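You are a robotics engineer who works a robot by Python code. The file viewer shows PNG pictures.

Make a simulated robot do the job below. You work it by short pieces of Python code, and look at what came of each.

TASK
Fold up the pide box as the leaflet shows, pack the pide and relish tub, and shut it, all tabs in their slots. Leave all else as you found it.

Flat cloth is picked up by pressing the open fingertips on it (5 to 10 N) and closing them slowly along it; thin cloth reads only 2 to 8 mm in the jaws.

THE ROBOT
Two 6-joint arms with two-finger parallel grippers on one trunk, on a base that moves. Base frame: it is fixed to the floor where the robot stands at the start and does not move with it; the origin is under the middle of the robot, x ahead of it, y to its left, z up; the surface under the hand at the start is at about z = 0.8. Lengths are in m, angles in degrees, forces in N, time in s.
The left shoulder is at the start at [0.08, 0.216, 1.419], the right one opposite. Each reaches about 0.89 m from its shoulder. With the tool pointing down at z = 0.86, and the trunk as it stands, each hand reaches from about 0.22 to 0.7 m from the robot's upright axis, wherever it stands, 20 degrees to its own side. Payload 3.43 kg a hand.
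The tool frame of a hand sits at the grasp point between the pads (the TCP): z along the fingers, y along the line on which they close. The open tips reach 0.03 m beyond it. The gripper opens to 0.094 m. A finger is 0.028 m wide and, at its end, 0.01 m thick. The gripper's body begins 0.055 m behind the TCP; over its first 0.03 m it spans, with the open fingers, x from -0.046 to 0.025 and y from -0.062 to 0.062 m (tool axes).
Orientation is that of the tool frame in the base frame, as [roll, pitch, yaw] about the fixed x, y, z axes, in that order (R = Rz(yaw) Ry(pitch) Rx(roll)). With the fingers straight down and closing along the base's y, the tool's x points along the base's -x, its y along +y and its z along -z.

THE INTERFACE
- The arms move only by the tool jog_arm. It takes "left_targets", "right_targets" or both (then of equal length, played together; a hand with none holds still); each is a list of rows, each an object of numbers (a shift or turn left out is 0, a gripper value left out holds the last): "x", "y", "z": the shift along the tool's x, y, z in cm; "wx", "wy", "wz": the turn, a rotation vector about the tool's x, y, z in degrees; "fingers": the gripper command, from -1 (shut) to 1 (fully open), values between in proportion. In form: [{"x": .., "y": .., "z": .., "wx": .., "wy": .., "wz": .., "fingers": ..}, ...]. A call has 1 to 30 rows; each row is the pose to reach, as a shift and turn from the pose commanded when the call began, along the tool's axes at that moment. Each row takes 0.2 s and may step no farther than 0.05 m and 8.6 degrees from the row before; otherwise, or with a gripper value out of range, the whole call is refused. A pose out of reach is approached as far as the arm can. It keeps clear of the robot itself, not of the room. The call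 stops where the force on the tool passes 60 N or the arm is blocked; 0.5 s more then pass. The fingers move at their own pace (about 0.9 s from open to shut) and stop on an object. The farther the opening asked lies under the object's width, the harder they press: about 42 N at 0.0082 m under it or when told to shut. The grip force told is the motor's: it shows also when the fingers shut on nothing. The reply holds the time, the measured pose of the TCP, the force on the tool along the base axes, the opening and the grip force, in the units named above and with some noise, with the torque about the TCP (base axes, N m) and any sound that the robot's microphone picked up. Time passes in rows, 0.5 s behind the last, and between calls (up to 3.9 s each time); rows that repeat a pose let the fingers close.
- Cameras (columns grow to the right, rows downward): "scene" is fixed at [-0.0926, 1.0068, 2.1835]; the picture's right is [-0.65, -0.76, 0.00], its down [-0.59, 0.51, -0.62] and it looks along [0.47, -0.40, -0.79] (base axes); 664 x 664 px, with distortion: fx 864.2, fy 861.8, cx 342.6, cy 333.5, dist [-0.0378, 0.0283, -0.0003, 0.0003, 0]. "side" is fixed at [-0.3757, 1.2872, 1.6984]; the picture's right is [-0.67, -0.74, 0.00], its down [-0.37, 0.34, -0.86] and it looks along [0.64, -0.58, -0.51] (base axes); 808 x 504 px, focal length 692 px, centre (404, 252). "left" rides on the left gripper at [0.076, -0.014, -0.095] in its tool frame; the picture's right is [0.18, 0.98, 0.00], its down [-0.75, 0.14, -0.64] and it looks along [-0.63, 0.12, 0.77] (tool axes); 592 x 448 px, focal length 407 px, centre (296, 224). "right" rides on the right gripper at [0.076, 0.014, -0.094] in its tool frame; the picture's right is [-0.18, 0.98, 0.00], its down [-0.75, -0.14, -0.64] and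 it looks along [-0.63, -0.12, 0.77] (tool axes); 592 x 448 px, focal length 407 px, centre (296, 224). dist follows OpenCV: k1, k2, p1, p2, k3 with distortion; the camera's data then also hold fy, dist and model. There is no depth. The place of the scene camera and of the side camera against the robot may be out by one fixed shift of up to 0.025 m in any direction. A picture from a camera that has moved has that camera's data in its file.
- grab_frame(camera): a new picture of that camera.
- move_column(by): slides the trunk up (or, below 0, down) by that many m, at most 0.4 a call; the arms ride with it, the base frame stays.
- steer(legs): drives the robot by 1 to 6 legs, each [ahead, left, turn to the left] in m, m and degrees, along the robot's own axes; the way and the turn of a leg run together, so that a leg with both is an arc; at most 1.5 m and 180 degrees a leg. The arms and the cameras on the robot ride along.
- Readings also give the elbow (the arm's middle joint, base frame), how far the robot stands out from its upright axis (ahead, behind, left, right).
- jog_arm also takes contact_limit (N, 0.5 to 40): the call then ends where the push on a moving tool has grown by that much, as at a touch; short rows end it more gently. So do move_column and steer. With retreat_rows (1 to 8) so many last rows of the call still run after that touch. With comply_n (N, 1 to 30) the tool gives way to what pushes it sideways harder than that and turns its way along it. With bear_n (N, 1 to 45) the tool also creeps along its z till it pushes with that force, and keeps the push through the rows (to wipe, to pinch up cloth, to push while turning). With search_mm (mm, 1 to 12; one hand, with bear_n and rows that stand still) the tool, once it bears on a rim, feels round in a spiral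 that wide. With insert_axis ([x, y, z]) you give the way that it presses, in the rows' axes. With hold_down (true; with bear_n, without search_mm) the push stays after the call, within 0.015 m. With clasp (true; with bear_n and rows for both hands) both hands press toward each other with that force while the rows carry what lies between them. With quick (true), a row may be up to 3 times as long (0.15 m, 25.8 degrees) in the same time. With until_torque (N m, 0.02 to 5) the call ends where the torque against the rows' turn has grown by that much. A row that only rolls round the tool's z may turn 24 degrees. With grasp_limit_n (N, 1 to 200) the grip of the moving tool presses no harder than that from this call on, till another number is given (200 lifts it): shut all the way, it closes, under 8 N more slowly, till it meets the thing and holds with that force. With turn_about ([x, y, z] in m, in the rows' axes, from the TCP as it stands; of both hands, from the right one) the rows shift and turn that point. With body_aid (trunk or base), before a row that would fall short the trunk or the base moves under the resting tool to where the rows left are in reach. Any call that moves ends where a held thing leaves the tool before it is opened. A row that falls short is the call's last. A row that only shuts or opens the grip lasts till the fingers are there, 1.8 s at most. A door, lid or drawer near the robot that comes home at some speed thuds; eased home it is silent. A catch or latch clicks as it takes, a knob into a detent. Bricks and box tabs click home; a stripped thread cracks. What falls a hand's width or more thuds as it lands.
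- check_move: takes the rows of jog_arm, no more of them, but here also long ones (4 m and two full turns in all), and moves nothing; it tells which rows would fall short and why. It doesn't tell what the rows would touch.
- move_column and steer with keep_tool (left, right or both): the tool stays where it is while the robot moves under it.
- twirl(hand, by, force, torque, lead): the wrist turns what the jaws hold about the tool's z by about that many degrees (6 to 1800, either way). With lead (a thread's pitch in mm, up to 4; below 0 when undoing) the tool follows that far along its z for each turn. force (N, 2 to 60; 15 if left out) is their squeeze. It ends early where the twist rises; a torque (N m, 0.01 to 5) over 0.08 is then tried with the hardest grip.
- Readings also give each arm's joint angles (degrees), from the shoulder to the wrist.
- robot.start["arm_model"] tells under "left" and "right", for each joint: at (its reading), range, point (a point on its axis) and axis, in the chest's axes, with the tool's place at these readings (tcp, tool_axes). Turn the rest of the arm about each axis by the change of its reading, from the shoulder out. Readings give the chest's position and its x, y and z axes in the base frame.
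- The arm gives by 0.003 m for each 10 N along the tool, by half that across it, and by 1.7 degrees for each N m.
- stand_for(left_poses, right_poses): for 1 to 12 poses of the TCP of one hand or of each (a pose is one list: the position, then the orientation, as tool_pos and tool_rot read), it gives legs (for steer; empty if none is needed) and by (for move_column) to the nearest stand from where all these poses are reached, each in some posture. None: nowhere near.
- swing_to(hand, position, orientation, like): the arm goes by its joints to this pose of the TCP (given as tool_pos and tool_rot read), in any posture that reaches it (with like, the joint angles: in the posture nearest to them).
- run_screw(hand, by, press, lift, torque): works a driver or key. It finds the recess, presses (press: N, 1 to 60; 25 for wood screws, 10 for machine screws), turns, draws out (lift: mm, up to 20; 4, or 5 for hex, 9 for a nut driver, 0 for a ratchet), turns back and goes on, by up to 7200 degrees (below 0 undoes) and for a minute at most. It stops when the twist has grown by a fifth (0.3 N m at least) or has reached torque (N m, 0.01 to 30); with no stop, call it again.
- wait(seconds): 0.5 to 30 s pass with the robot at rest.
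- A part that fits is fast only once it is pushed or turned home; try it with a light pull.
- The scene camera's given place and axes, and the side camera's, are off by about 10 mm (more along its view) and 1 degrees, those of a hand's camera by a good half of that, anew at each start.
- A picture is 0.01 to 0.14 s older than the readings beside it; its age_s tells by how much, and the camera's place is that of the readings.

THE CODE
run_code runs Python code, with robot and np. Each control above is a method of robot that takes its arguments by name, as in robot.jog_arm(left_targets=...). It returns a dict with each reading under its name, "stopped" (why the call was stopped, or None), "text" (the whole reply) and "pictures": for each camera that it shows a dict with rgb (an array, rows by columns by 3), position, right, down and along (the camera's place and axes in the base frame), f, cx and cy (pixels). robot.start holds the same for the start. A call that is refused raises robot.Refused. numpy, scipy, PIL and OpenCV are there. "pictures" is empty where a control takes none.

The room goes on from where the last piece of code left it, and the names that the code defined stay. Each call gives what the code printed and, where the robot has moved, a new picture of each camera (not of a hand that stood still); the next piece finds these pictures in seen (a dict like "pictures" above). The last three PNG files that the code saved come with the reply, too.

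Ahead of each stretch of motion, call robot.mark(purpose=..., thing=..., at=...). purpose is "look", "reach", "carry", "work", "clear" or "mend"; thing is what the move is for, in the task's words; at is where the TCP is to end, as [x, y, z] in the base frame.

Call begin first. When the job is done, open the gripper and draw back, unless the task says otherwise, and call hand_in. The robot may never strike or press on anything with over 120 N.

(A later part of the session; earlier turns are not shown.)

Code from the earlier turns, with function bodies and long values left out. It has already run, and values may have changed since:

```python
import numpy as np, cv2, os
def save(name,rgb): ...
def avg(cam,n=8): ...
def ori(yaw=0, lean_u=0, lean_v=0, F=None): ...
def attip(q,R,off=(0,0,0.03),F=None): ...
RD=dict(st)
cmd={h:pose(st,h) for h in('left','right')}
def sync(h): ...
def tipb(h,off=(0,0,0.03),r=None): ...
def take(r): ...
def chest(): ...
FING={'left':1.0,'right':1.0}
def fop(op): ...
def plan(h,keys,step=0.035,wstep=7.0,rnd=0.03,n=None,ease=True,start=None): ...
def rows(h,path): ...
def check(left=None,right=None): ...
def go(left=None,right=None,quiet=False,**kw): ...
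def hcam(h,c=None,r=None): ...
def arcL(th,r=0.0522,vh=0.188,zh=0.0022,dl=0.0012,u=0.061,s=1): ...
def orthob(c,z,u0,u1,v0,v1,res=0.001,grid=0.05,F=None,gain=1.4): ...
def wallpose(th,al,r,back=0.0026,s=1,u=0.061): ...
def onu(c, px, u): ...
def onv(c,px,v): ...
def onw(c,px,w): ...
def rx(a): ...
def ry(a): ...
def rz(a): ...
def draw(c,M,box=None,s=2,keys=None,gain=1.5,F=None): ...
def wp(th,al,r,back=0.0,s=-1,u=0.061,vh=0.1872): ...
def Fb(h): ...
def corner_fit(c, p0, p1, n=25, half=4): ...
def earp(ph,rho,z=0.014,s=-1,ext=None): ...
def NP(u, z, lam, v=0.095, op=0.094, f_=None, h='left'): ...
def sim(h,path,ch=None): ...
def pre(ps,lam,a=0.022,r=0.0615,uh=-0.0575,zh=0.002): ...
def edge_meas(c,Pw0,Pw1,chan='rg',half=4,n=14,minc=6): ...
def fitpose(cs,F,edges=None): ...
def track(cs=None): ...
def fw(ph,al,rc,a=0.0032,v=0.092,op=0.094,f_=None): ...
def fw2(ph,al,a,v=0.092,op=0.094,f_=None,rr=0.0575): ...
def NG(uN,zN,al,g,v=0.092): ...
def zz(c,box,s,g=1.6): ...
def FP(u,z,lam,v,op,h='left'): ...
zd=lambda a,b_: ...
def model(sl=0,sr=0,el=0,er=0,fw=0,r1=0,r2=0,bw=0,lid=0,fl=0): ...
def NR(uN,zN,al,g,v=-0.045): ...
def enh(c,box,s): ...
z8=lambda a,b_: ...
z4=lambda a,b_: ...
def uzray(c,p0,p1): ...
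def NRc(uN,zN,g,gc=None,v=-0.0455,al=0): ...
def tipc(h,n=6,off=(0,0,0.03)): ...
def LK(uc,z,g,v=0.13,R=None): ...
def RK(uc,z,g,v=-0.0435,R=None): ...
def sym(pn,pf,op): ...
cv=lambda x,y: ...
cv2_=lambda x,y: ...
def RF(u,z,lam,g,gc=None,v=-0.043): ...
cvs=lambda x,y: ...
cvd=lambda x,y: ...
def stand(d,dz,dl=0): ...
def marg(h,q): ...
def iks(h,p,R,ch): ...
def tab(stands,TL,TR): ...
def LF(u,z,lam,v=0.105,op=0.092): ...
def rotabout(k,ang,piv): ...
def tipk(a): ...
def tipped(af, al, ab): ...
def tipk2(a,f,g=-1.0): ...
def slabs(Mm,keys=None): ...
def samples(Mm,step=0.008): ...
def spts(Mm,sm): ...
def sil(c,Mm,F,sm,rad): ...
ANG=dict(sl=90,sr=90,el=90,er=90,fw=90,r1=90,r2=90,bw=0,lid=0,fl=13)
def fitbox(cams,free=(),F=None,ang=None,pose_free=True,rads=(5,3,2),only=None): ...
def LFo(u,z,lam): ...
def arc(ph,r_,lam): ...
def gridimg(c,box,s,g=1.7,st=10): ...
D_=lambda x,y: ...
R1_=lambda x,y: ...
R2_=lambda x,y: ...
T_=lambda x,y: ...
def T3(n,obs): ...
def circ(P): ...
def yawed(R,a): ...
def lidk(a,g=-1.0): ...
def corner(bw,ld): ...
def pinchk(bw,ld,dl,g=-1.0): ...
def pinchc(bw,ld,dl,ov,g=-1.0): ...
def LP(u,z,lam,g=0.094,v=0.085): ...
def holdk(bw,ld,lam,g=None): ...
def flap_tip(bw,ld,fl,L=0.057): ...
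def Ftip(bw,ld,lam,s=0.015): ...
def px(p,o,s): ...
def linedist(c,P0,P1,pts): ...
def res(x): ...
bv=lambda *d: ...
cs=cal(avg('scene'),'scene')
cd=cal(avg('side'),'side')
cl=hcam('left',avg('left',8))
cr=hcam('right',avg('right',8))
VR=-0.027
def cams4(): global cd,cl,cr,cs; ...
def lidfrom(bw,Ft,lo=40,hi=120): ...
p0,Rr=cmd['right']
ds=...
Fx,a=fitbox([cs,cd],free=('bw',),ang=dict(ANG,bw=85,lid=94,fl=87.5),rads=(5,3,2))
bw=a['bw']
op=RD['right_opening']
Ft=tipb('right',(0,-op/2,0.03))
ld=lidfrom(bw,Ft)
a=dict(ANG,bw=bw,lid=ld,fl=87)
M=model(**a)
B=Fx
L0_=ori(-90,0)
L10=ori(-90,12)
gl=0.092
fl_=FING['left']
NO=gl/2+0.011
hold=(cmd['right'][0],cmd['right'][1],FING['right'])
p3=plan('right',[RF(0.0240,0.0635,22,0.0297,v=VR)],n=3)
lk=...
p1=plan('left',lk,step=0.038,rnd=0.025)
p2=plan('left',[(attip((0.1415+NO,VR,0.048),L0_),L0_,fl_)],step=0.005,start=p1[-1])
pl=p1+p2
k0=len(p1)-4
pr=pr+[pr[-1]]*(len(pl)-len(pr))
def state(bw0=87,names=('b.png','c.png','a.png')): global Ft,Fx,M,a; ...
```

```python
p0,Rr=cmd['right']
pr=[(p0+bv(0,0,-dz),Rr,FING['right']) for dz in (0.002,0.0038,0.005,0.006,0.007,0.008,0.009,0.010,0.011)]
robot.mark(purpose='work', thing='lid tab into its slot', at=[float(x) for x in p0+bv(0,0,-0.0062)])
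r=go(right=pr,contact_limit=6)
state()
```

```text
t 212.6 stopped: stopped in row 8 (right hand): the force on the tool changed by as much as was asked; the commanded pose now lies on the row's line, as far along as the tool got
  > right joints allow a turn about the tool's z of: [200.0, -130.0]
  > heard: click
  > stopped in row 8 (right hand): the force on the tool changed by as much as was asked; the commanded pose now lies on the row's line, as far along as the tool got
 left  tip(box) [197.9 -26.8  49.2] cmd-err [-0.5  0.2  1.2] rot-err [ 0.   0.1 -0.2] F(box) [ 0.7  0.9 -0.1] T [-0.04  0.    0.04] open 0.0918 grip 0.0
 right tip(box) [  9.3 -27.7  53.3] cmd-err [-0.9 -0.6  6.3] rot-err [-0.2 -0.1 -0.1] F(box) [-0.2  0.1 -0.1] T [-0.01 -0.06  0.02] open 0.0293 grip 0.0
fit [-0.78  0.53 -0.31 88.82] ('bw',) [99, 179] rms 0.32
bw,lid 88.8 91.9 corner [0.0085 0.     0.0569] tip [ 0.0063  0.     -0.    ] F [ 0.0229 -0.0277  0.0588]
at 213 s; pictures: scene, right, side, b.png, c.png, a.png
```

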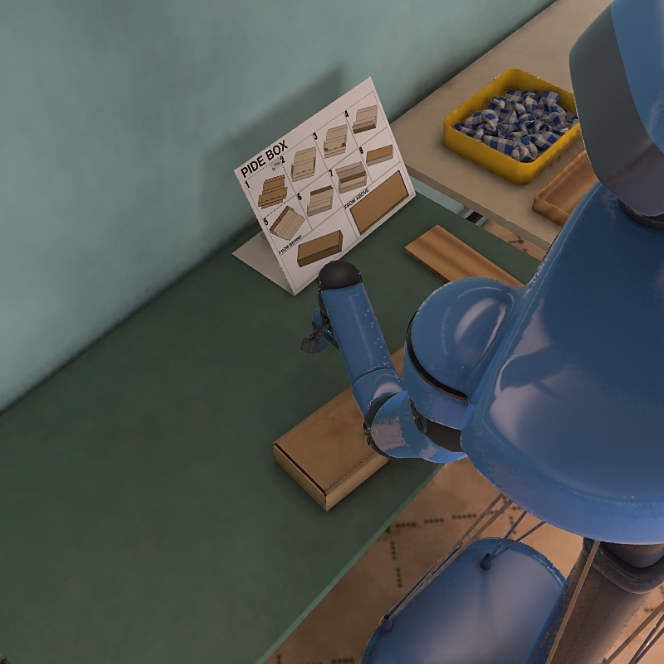

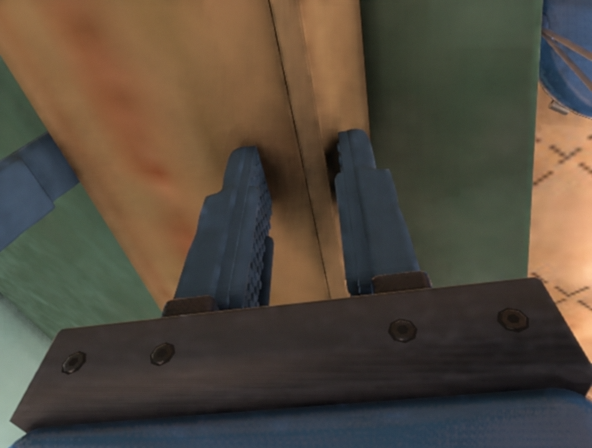

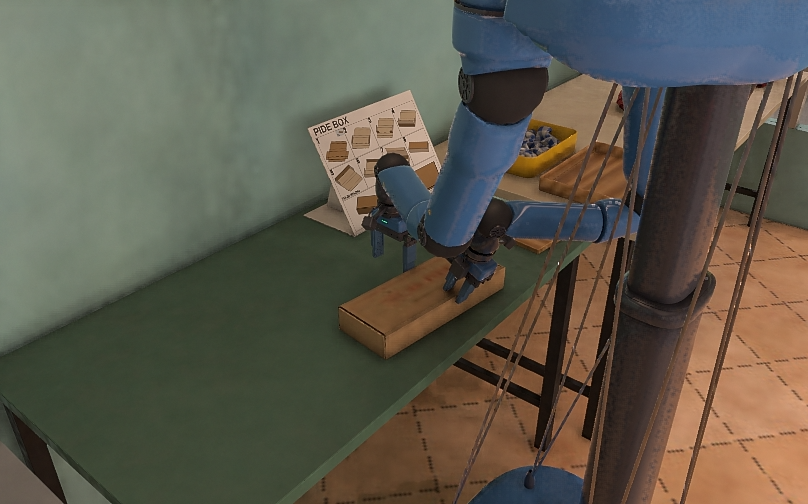

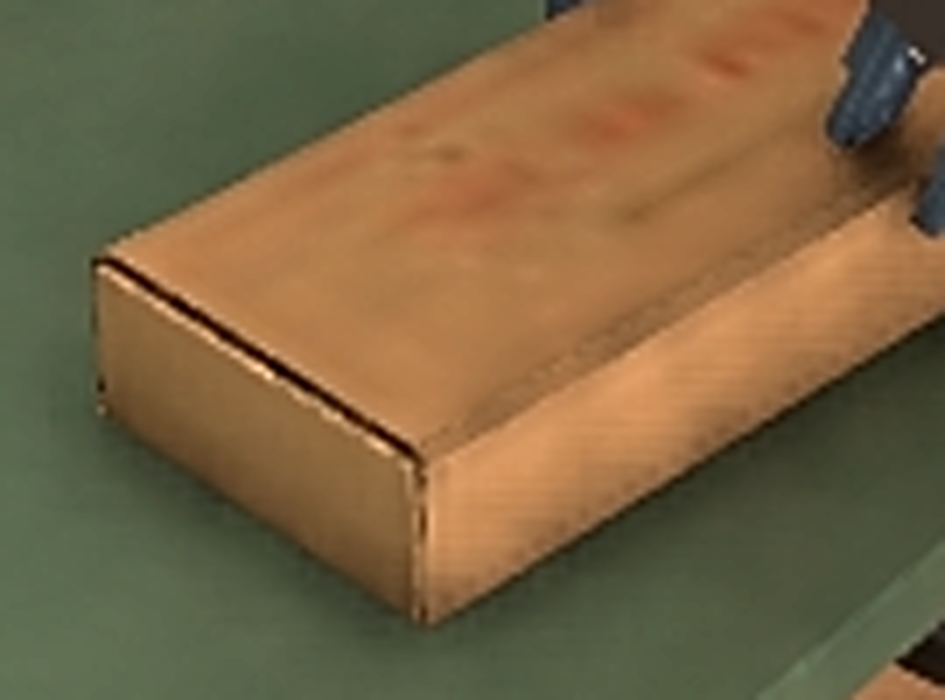

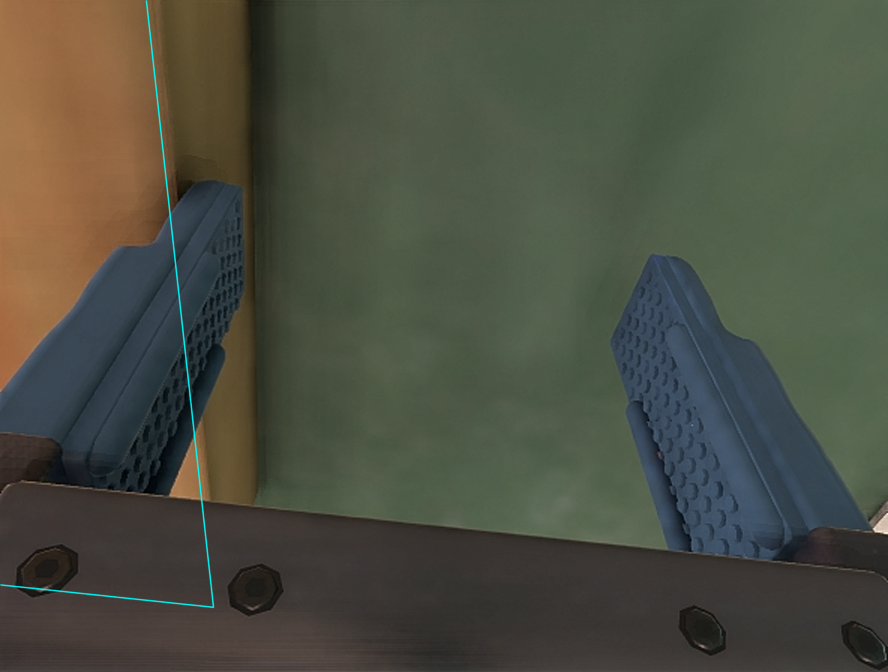

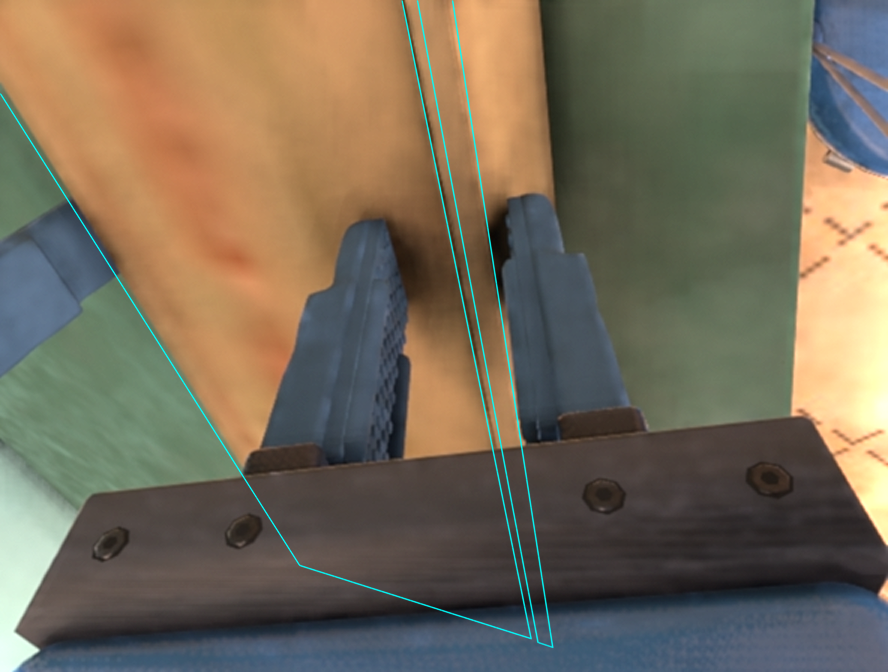

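```python
sync('left')
p0,Rr=cmd['right']; q0,Rl=cmd['left']
pr=[(p0+bv(-0.001*k,0,0.0016*k),Rr,FING['right']) for k in (0.5,1.5,3,4)]
pl=[(q0+bv(0.0016*k,0,0),Rl,FING['left']) for k in (0.5,1.5,3,4)]
robot.mark(purpose='clear', thing='pide box', at=[float(x) for x in pr[-1][0]])
r=go(left=pl,right=pr)
state()
```

```text
t 213.7 stopped: None
  > left joints allow a turn about the tool's z of: [100.0, -230.0]
  > right joints allow a turn about the tool's z of: [200.0, -130.0]
 left  tip(box) [206.4 -25.9  49.6] cmd-err [2.  0.9 0.4] rot-err [0. 0. 0.] F(box) [ 0.4 -0.4 -0.2] T [0.02 0.01 0.01] open 0.0918 grip 0.0
 right tip(box) [  6.3 -27.4  59.7] cmd-err [1.  0.2 0. ] rot-err [0. 0. 0.] F(box) [0.5 0.3 1. ] T [ 0.02 -0.04  0.01] open 0.0293 grip 0.1
fit [-0.8   0.42 -0.28 86.33] ('bw',) [104, 180] rms 0.31
bw,lid 86.3 91.4 corner [0.011  0.     0.0639] tip [0.0058 0.     0.0071] F [ 0.0199 -0.0274  0.0652]
at 214 s; pictures: scene, right, left, side, b.png, c.png, a.png
```

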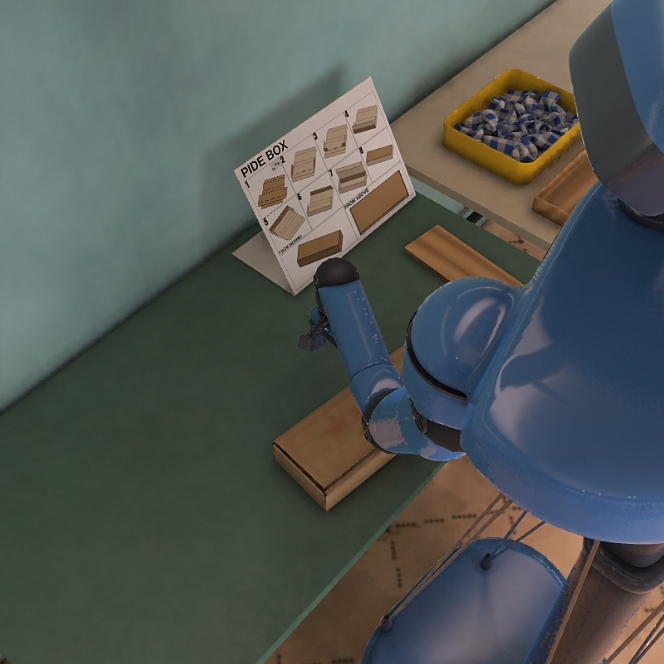

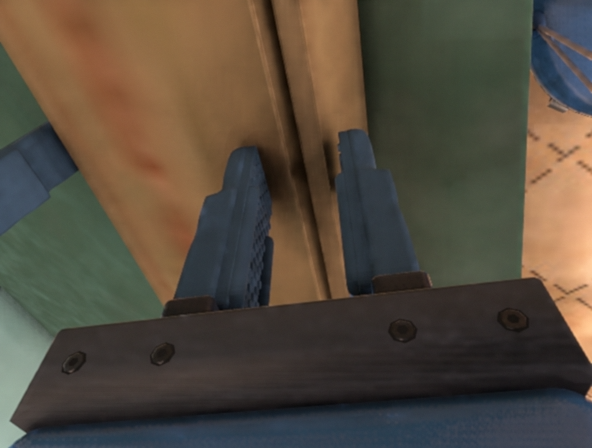

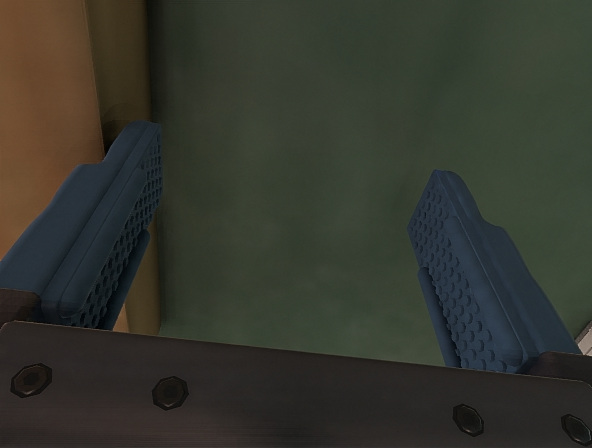

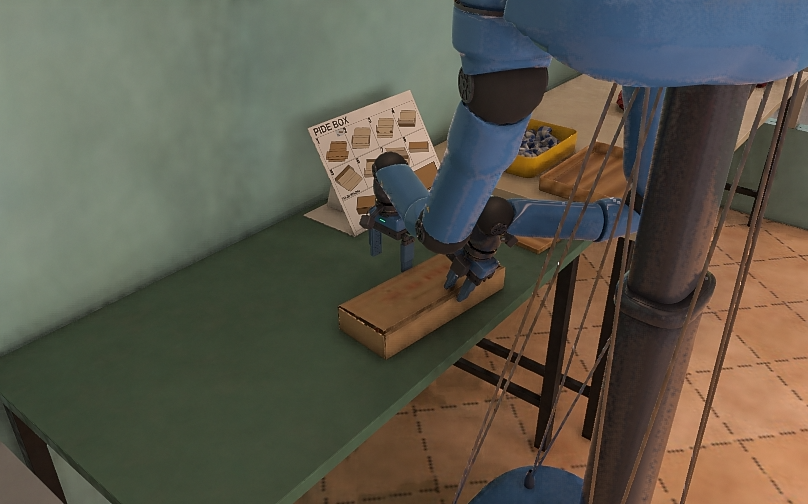

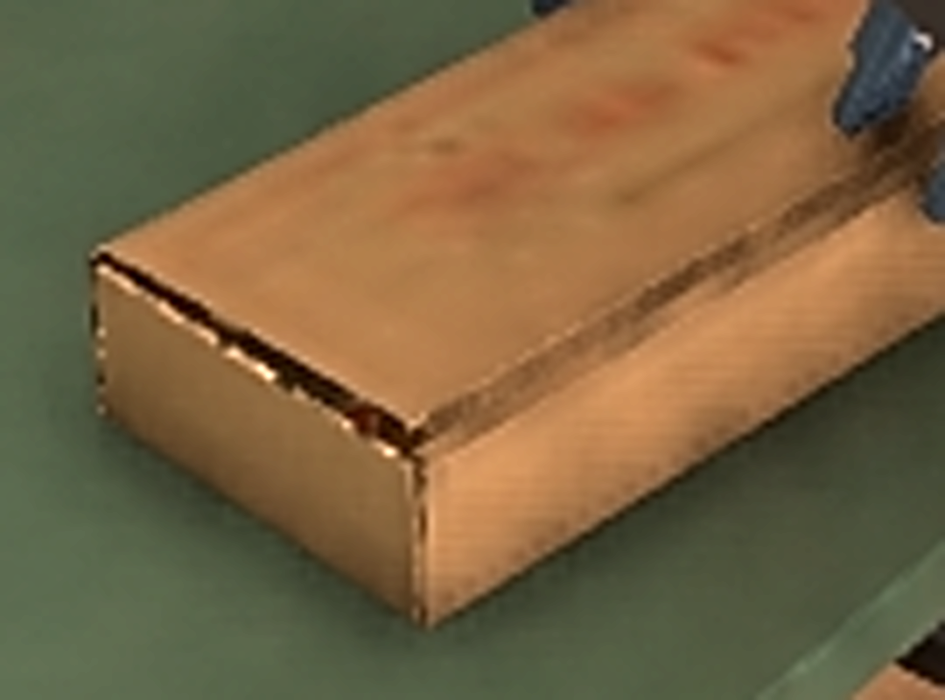

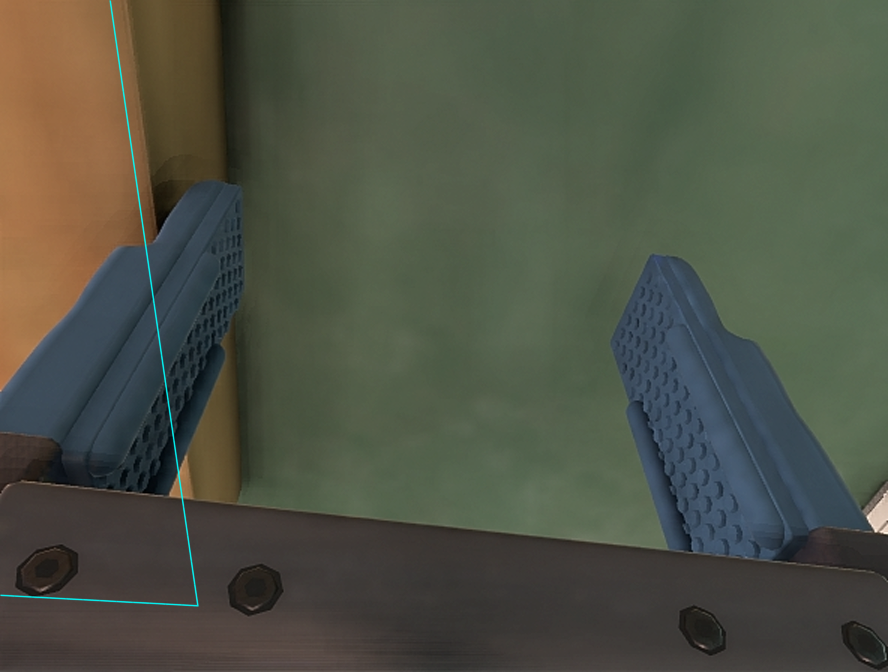

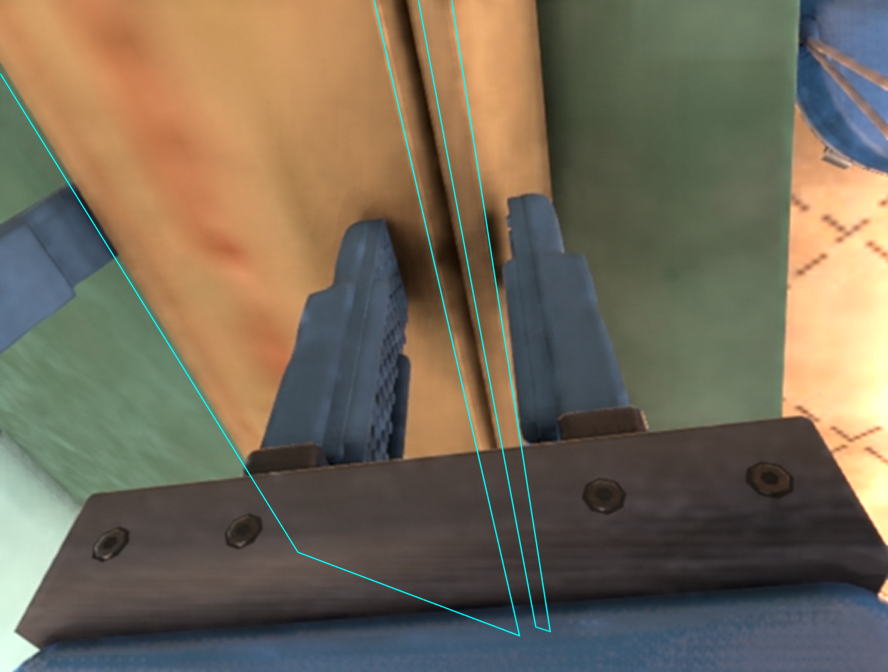

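```python
for T in (2,12,2):
    r=take(robot.wait(seconds=T))
    print(r['time'], {k:(np.round(np.array(v)@B.R,2) if 'force' in k and np.size(v)==3 else v) for k,v in r.items() if 'mean' in k or 'wrist_force' in k or k=='heard'}, np.round(np.array(r['right_torque'])@B.R,3), np.round(tipb('right',(0,-0.01465,0.03)),4))
print(r['text'])
```

```text
215.7 {'left_wrist_force': array([0. , 0. , 0.7]), 'left_mean force': array([-0.15,  0.08, -0.03]), 'right_wrist_force': array([0.52, 0.38, 0.8 ]), 'right_mean force': array([0.72, 0.15, 1.2 ])} [ 0.008 -0.04  -0.02 ] [ 0.0199 -0.0274  0.0652]
227.7 {'left_wrist_force': array([ 0.1, -0. , -0.4]), 'left_mean force': array([-0.01,  0.03, -0.04]), 'right_wrist_force': array([0.03, 0.8 , 0.8 ]), 'right_mean force': array([0.54, 0.22, 1.04])} [-0.001 -0.03   0.   ] [ 0.0198 -0.0274  0.0652]
229.7 {'left_wrist_force': array([-0.09,  0.3 , -0.4 ]), 'left_mean force': array([ 0.13, -0.01,  0.11]), 'right_wrist_force': array([-0.11, -0.3 ,  1.  ]), 'right_mean force': array([0.48, 0.16, 1.06])} [-0.002 -0.04  -0.01 ] [ 0.0198 -0.0274  0.0652]
time: 229.7
left_tool_pos: [0.6733, 0.3713, 0.8791]
left_tool_rot: [-179.9, 0.0, 92.3]
left_wrist_force: [-0.1, 0.3, -0.4]
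left_mean force: [0.13, 0.0, 0.11]
left_torque: [-0.01, 0.02, -0.01]
left_opening: 0.0918
left_finger_force: 0.0
left_joint angles: [-30.1, 24.5, 0.0, 68.3, 0.2, -93.0, -63.9]
left_elbow: [0.3833, 0.4974, 1.1017]
right_tool_pos: [0.4622, 0.3607, 0.887]
right_tool_rot: [-157.9, -0.2, -87.6]
right_wrist_force: [-0.1, -0.3, 1.0]
right_mean force: [0.47, 0.18, 1.06]
right_torque: [0.0, -0.04, -0.01]
right_opening: 0.0293
right_finger_force: 0.3
right_joint angles: [-53.4, -17.3, 0.0, 116.6, -18.6, -87.2, -33.9]
right_elbow: [0.2263, 0.0833, 1.0615]
trunk travel left (down, up): [-0.75, 0.09]
robot x, y, heading: [0.1575, 0.3487, 6.2]
stands out: [0.577, 0.409, 0.337, 0.355]
chest position: [0.1579, 0.3503, 1.4185]
chest axes: [[0.994, 0.1093, -0.0002], [-0.1093, 0.994, 0.0], [0.0002, 0.0, 1.0]]
at 230 s; pictures: scene, side
```

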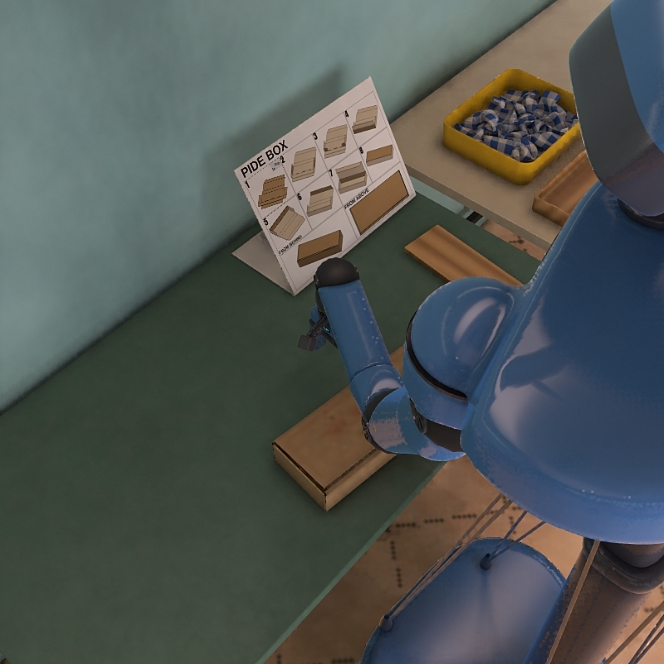

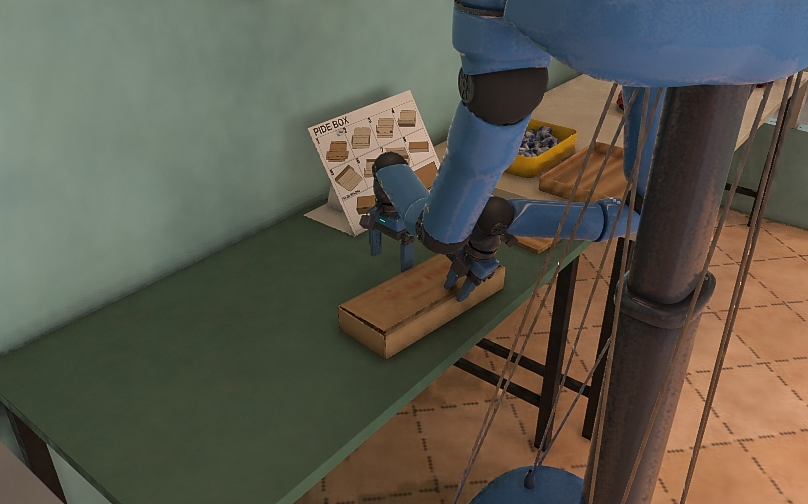

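```python
B=Fx
def e2(d): return np.array([np.cos(np.radians(d)),0,np.sin(np.radians(d))])
VP=0.12
def PK(P,lam,g,v=None):
    R=ori(-90,lam); return (attip((P[0],VP if v is None else v,P[2]),R),R,fop(g))
c0=corner(48,54)
pre=PK((0.02,0,0.185),78,0.06)
lk=[PK((0.212,0,0.085),3,0.092,v=-0.02),PK((0.19,0,0.14),25,0.085,v=0.09),pre]
pl=plan('left',lk,step=0.04,wstep=8,rnd=0.03)
print(len(pl))
for p_ in pl: print(np.round(B.b(p_[0]+p_[1]@np.array([0,0,0.03])),3))
c=check(left=pl)
def ends(h,keys):
    ps=[(k[0],k[1],k[2]) for k in keys]
    r=robot.check_move(**{h+'_targets':rows(h,ps)}); print(r['text'])
c1=corner(58,54)
ks=lk+[PK(c0+0.008*e2(168),78,0.04),PK(c0+0.008*e2(140),50,0.0),PK(c1+0.008*e2(115),25,0.0),PK(c1+0.008*e2(102),12,0.0),PK(corner(68,70)+0.008*e2(100),10,0.0)]
ends('left',ks)
```

```text
12
[ 0.209 -0.023  0.068]
[0.208 0.002 0.096]
[0.201 0.036 0.112]
[0.194 0.07  0.13 ]
[0.178 0.09  0.142]
[0.155 0.097 0.148]
[0.13  0.101 0.154]
[0.106 0.105 0.161]
[0.081 0.11  0.168]
[0.055 0.114 0.175]
[0.029 0.118 0.182]
[0.02  0.12  0.185]
left hand would fall short: row 12 (row 12: the arm would meet the robot's body; short by 0.008 m and 2.0 degrees; no clear posture reaches the last pose from here; it does with the base -0.071 m ahead and 0.071 to the left; it does with the tool turned by [-1.0, 15.0, 0.0] degrees about the base axes; with body_aid the robot looks for a place from which the rows are in reach)
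left hand would fall short: row 3 (row 3: the arm would meet the robot's body; short by 0.008 m and 2.0 degrees; another posture of the arm reaches the last pose; with body_aid the robot looks for a place from which the rows are in reach)
at 230 s; pictures: scene, side
```

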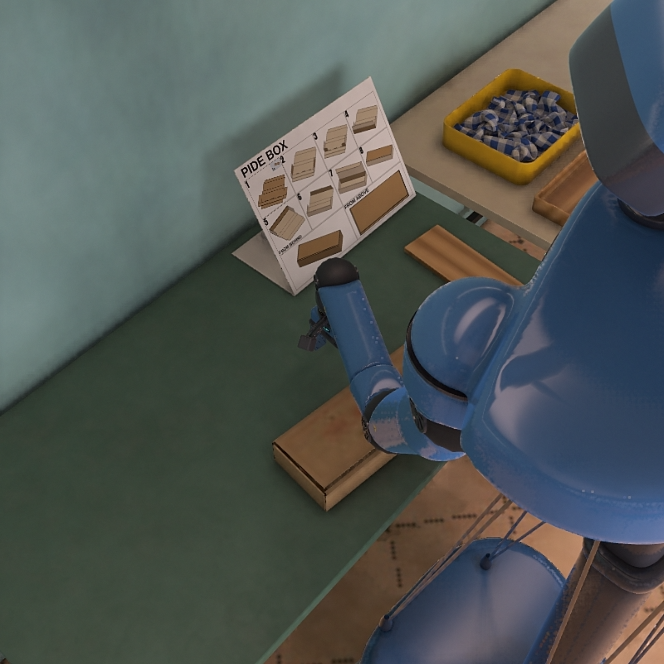

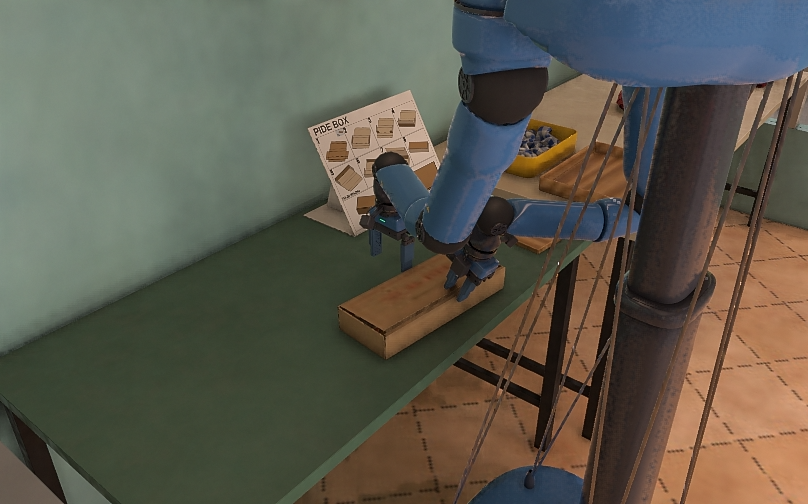

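```python
pre=PK((0.062,0,0.213),66,0.094)
lk=[PK((0.212,0,0.085),3,0.094,v=-0.02),PK((0.19,0,0.15),25,0.094,v=0.09),pre]
pl=plan('left',lk,step=0.04,wstep=8,rnd=0.03)
print(len(pl))
for p_ in pl: print(np.round(B.b(p_[0]+p_[1]@np.array([0,0,0.03])),3),np.round(B.b(p_[0]+p_[1]@np.array([0,-0.057,0.03])),3))
hold=(cmd['right'][0],cmd['right'][1],FING['right'])
p3=plan('right',[RF(0.008,0.0685,22,0.0297,v=VR),RF(-0.006,0.072,21,0.0297,v=VR)],n=3,rnd=0.003)
pr=[hold]*(len(pl)-2)+p3; pl=pl+[pl[-1]]
c=check(left=pl,right=pr)
ks=lk+[PK(c0,70,0.07),PK(c0+0.008*e2(140),50,0.0),PK(c1+0.008*e2(115),25,0.0),PK(c1+0.008*e2(102),12,0.0),PK(corner(68,70)+0.008*e2(100),10,0.0)]
ends('left',ks)
```

```text
11
[ 0.209 -0.023  0.067] [ 0.152 -0.023  0.066]
[ 0.208 -0.001  0.096] [ 0.152 -0.001  0.089]
[0.202 0.03  0.114] [0.147 0.03  0.101]
[0.196 0.061 0.133] [0.142 0.061 0.114]
[0.184 0.087 0.15 ] [0.133 0.087 0.125]
[0.163 0.096 0.163] [0.116 0.096 0.131]
[0.141 0.102 0.174] [0.098 0.102 0.136]
[0.118 0.107 0.185] [0.08  0.107 0.142]
[0.094 0.113 0.197] [0.062 0.113 0.149]
[0.07  0.118 0.209] [0.045 0.118 0.158]
[0.062 0.12  0.213] [0.039 0.12  0.161]
every row is in reach
every row is in reach
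at 230 s; pictures: scene, side
```

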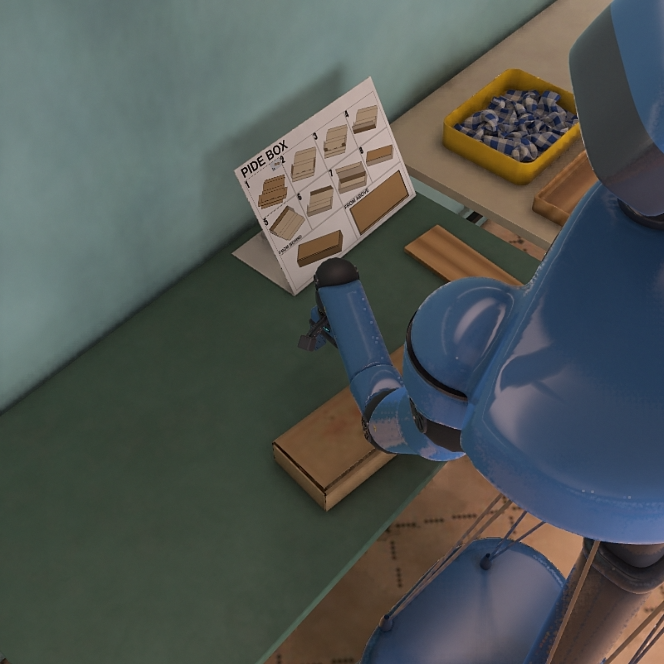

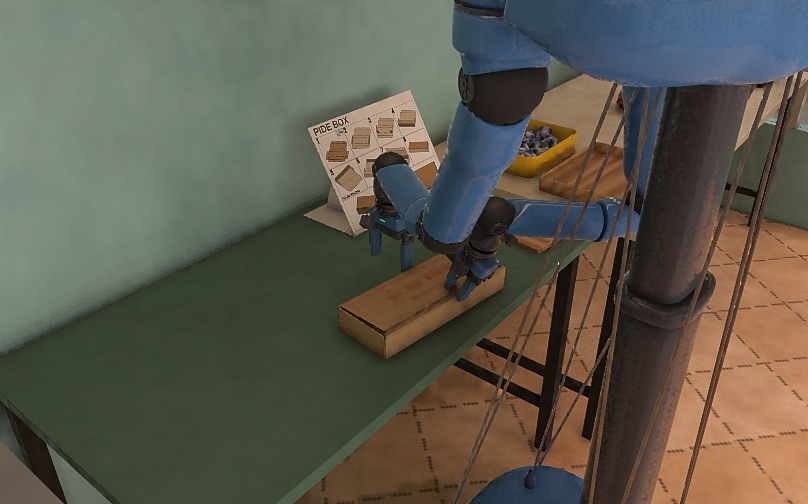

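```python
robot.mark(purpose='mend', thing='lid flap of the pide box', at=[float(x) for x in pl[-1][0]])
r=go(left=pl,right=pr)
cams4()
Fx,a=fitbox([cs,cd],free=('bw','lid'),ang=dict(ANG,bw=48,lid=54,fl=87),rads=(6,4,3,2)); print(a)
M=model(**a); print(corner(a['bw'],a['lid']))
save('a.png',draw(cd,M,(310,210,550,380),4,F=Fx))
save('b.png',draw(cl,M,None,1.6,F=Fx,keys=('lid','flap')))
save('c.png',draw(cr,M,None,1.6,F=Fx,keys=('rim',)))
```

```text
t 232.5 stopped: None
  > left joints allow a turn about the tool's z of: [140.0, -200.0]
  > right joints allow a turn about the tool's z of: [200.0, -140.0]
 left  tip(box) [ 61.8 121.  212.4] cmd-err [-0.1  1.  -0.5] rot-err [-0.2  0.2  0.2] F(box) [ 0.4  0.2 -0.6] T [ 0.02  0.01 -0.04] open 0.0918 grip 0.0
 right tip(box) [-18.  -28.4  66.1] cmd-err [ 1.8 -1.5 -0.6] rot-err [ 0.2 -0.2  0.2] F(box) [0.3 0.4 0.6] T [ 0.01 -0.   -0.02] open 0.029 grip 0.0
fit [ 0.11 -0.41  0.17 47.05 53.28] ('bw', 'lid') [139, 161] rms 0.34
{'sl': 90, 'sr': 90, 'el': 90, 'er': 90, 'fw': 90, 'r1': 90, 'r2': 90, 'bw': np.float64(47.05324882808005), 'lid': np.float64(53.2825344664637), 'fl': 87}
[0.15441187 0.         0.17355849]
at 233 s; pictures: scene, right, left, side, a.png, b.png, c.png
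```

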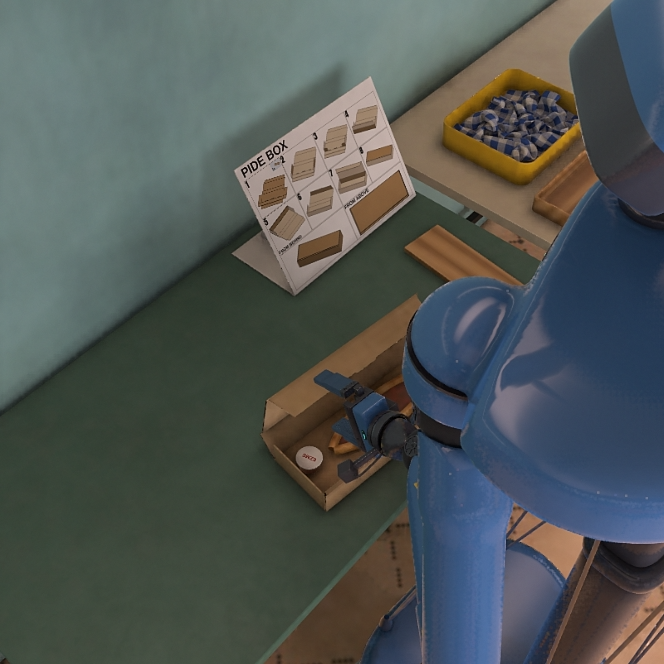

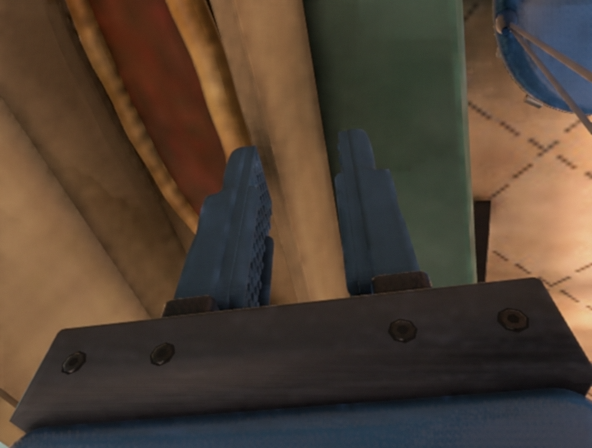

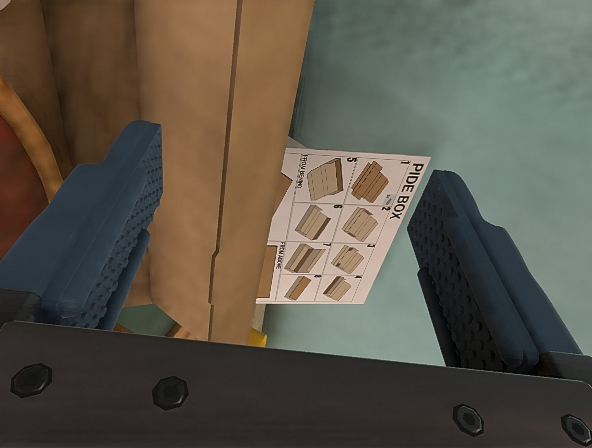

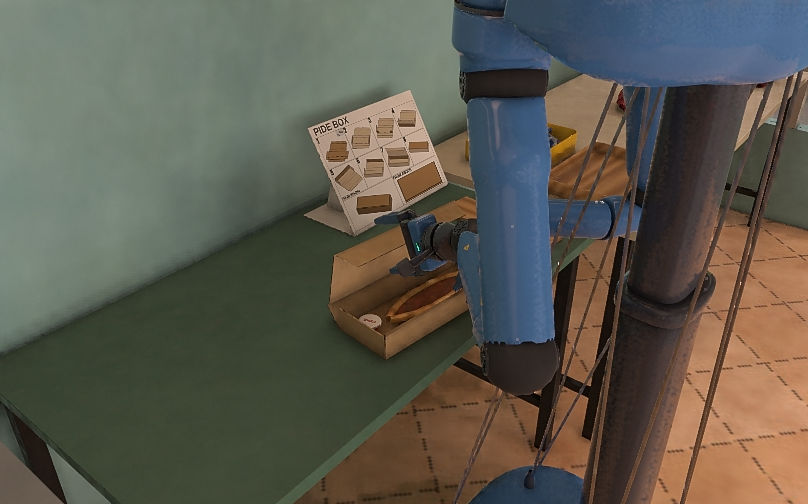

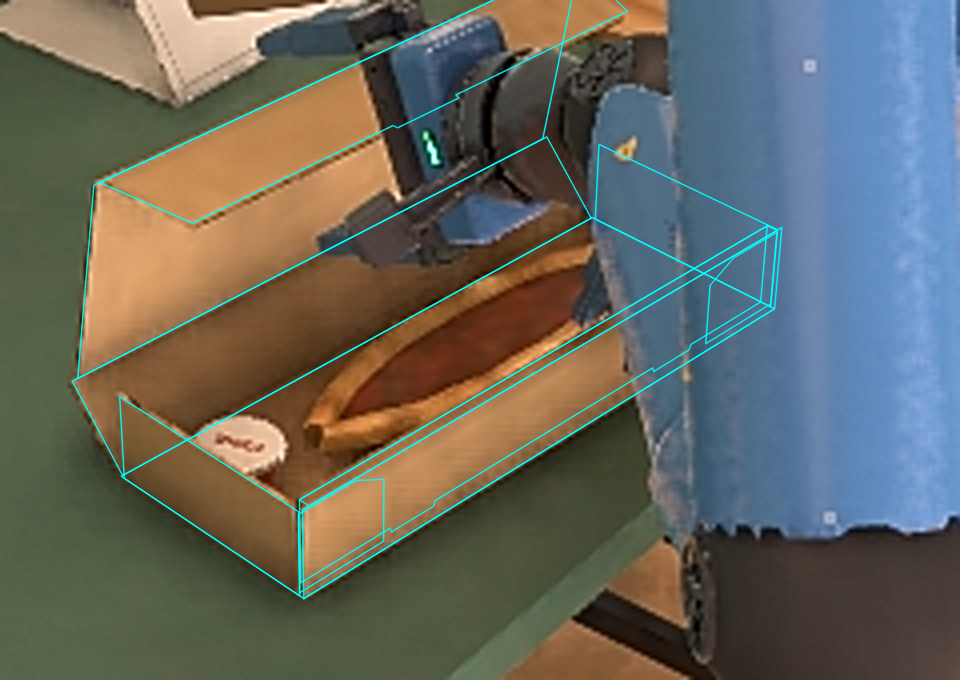

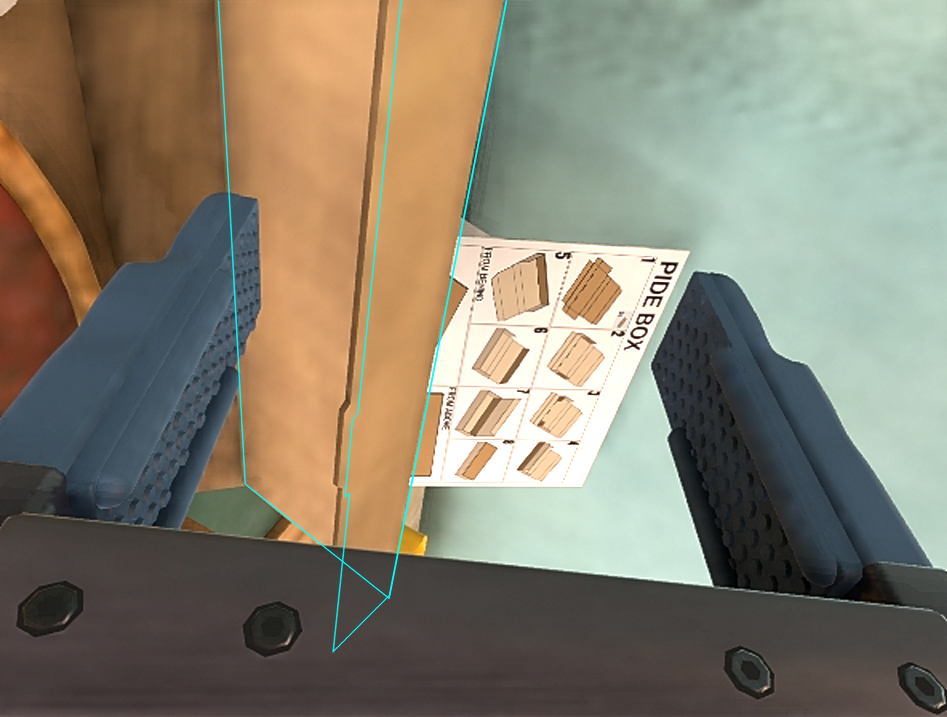

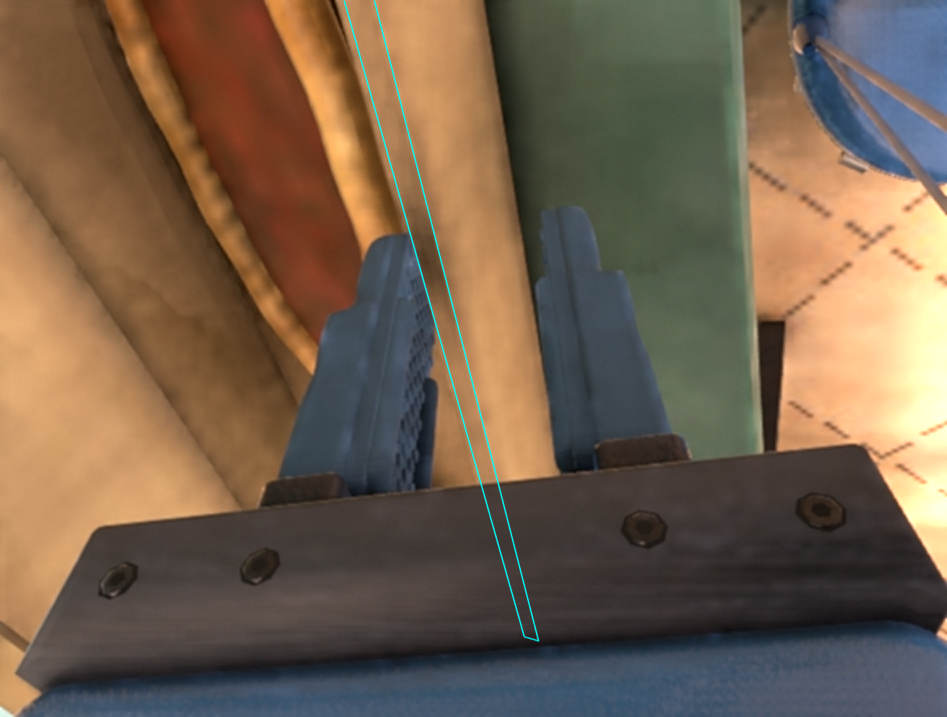

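```python
c_=avg('left',24)
im=zz(c_,(250,140,440,315),6,1.3)
save('a.png',np.ascontiguousarray(np.rot90(im,1)))
im=zz(c_,(170,215,260,335),8,1.6)
save('b.png',im)
```

```text
at 233 s; pictures: a.png, b.png
```

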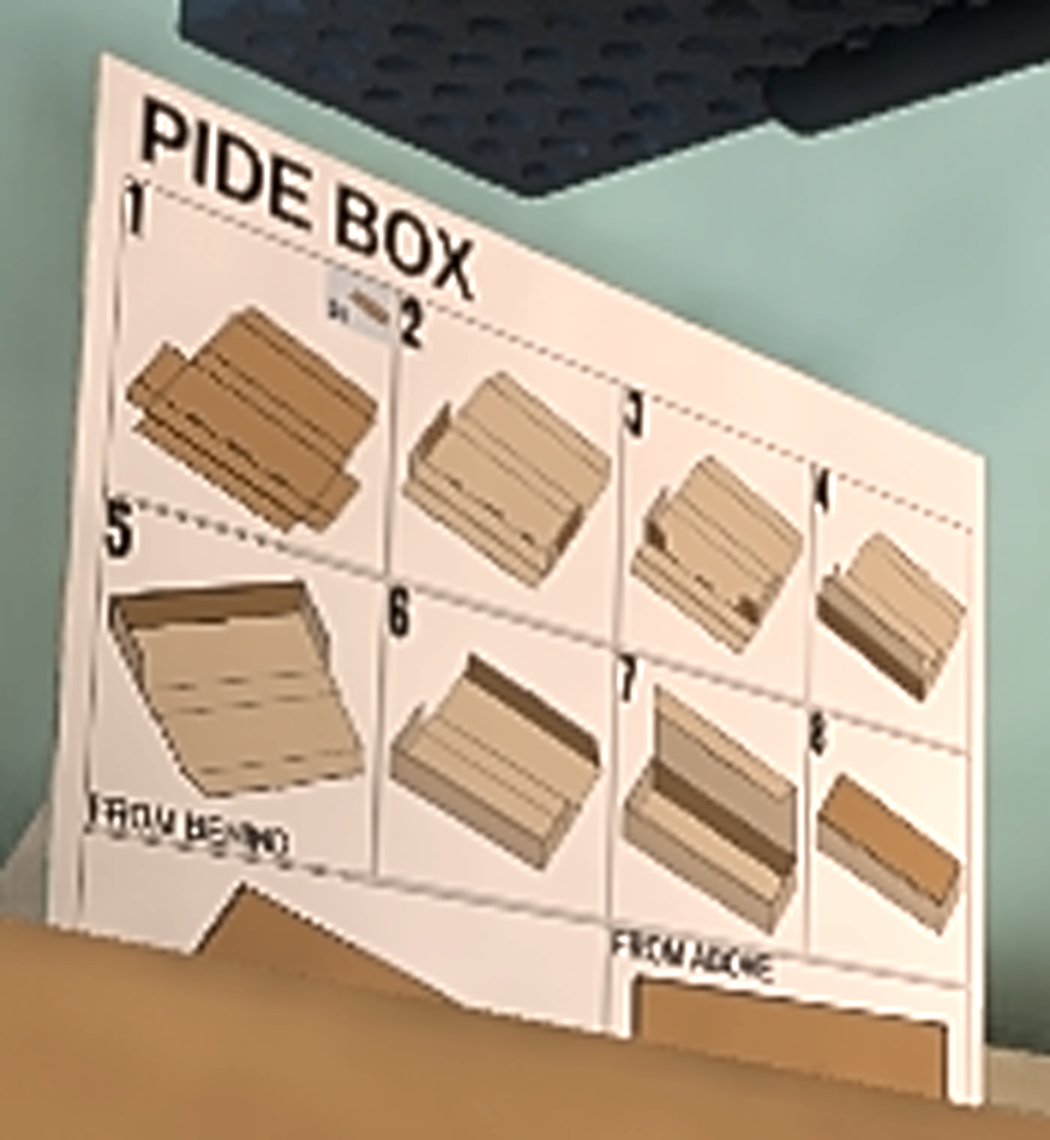

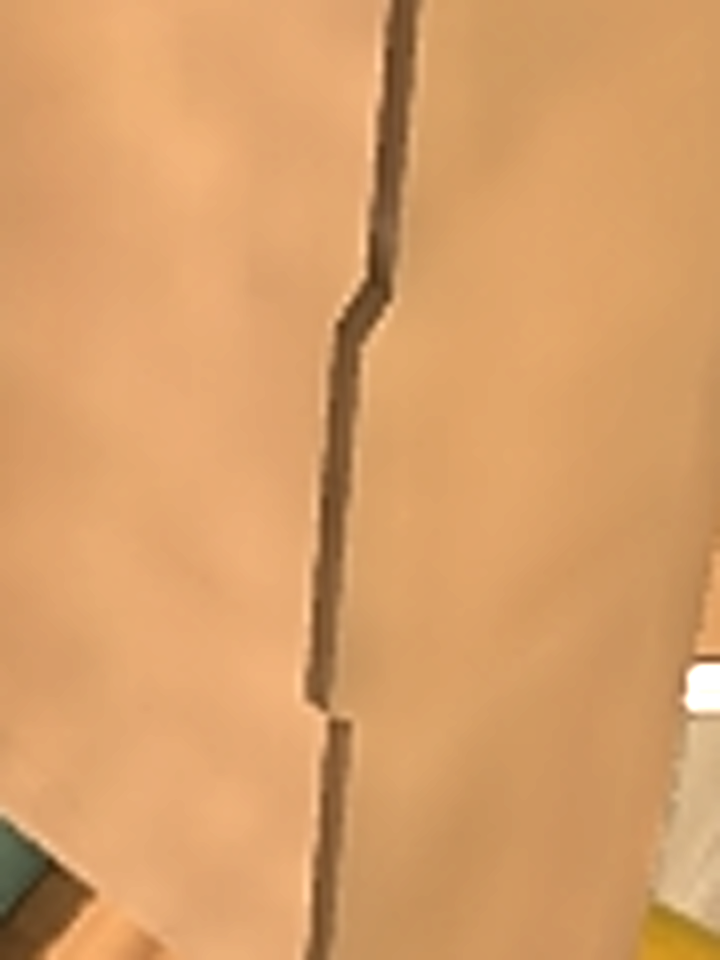

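```python
B=Fx
c0=corner(a['bw'],a['lid'])
P0=c0+np.array([0.001,0,-0.002])
p1=plan('left',[PK(P0,70,0.072)],step=0.028)
pl=p1+[(p1[-1][0],p1[-1][1],-1.0)]
pr=plan('right',[RF(-0.002,0.063,20,0.0297,v=VR),RF(-0.002,0.0515,20,0.0297,v=VR)],step=0.008,rnd=0.003,n=len(p1)-1)
pr=pr+[pr[-1]]*(len(pl)-len(pr))
print(len(pl),len(pr)); c=check(left=pl,right=pr)
robot.mark(purpose='mend', thing='lid flap of the pide box', at=[float(x) for x in pl[-1][0]])
r=go(left=pl,right=pr,grasp_limit_n=25)
cams4()
Fx,a=fitbox([cs,cd],free=('bw','lid'),ang=dict(ANG,bw=44,lid=54,fl=62),rads=(6,4,3,2)); print(a)
a['fl']=160-a['bw']-a['lid']; M=model(**a); print(corner(a['bw'],a['lid']),tipb('left'))
save('a.png',draw(cd,M,(310,200,550,380),4,F=Fx,keys=('lid','flap','back')))
save('b.png',draw(cl,M,None,1.6,F=Fx,keys=('lid','flap')))
```

```text
6 6
every row is in reach
t 236.4 stopped: None
  > left joints allow a turn about the tool's z of: [130.0, -210.0]
  > right joints allow a turn about the tool's z of: [200.0, -140.0]
 left  tip(box) [154.9 120.1 172.1] cmd-err [-0.6  0.1  0.4] rot-err [ 0.  -0.4  0.1] F(box) [ 0.1 -0.4  3. ] T [ 0.03 -0.1   0.02] open 0.0066 grip 27.8
 right tip(box) [-14.5 -27.1  51.9] cmd-err [ 1.  -0.2  5.3] rot-err [ 0.2 -1.  -0.3] F(box) [-1.6 -4.1 17.3] T [ 0.15 -0.41 -0.02] open 0.0297 grip 2.3
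fit [ 5.000e-02 -5.000e-02  8.000e-02  3.971e+01  5.875e+01] ('bw', 'lid') [159, 155] rms 0.32
{'sl': 90, 'sr': 90, 'el': 90, 'er': 90, 'fw': 90, 'r1': 90, 'r2': 90, 'bw': np.float64(39.713207937305185), 'lid': np.float64(58.74525443255284), 'fl': 62}
[0.16367099 0.         0.16899022] [0.15491123 0.12014056 0.17213645]
at 236 s; pictures: scene, right, left, side, a.png, b.png
```

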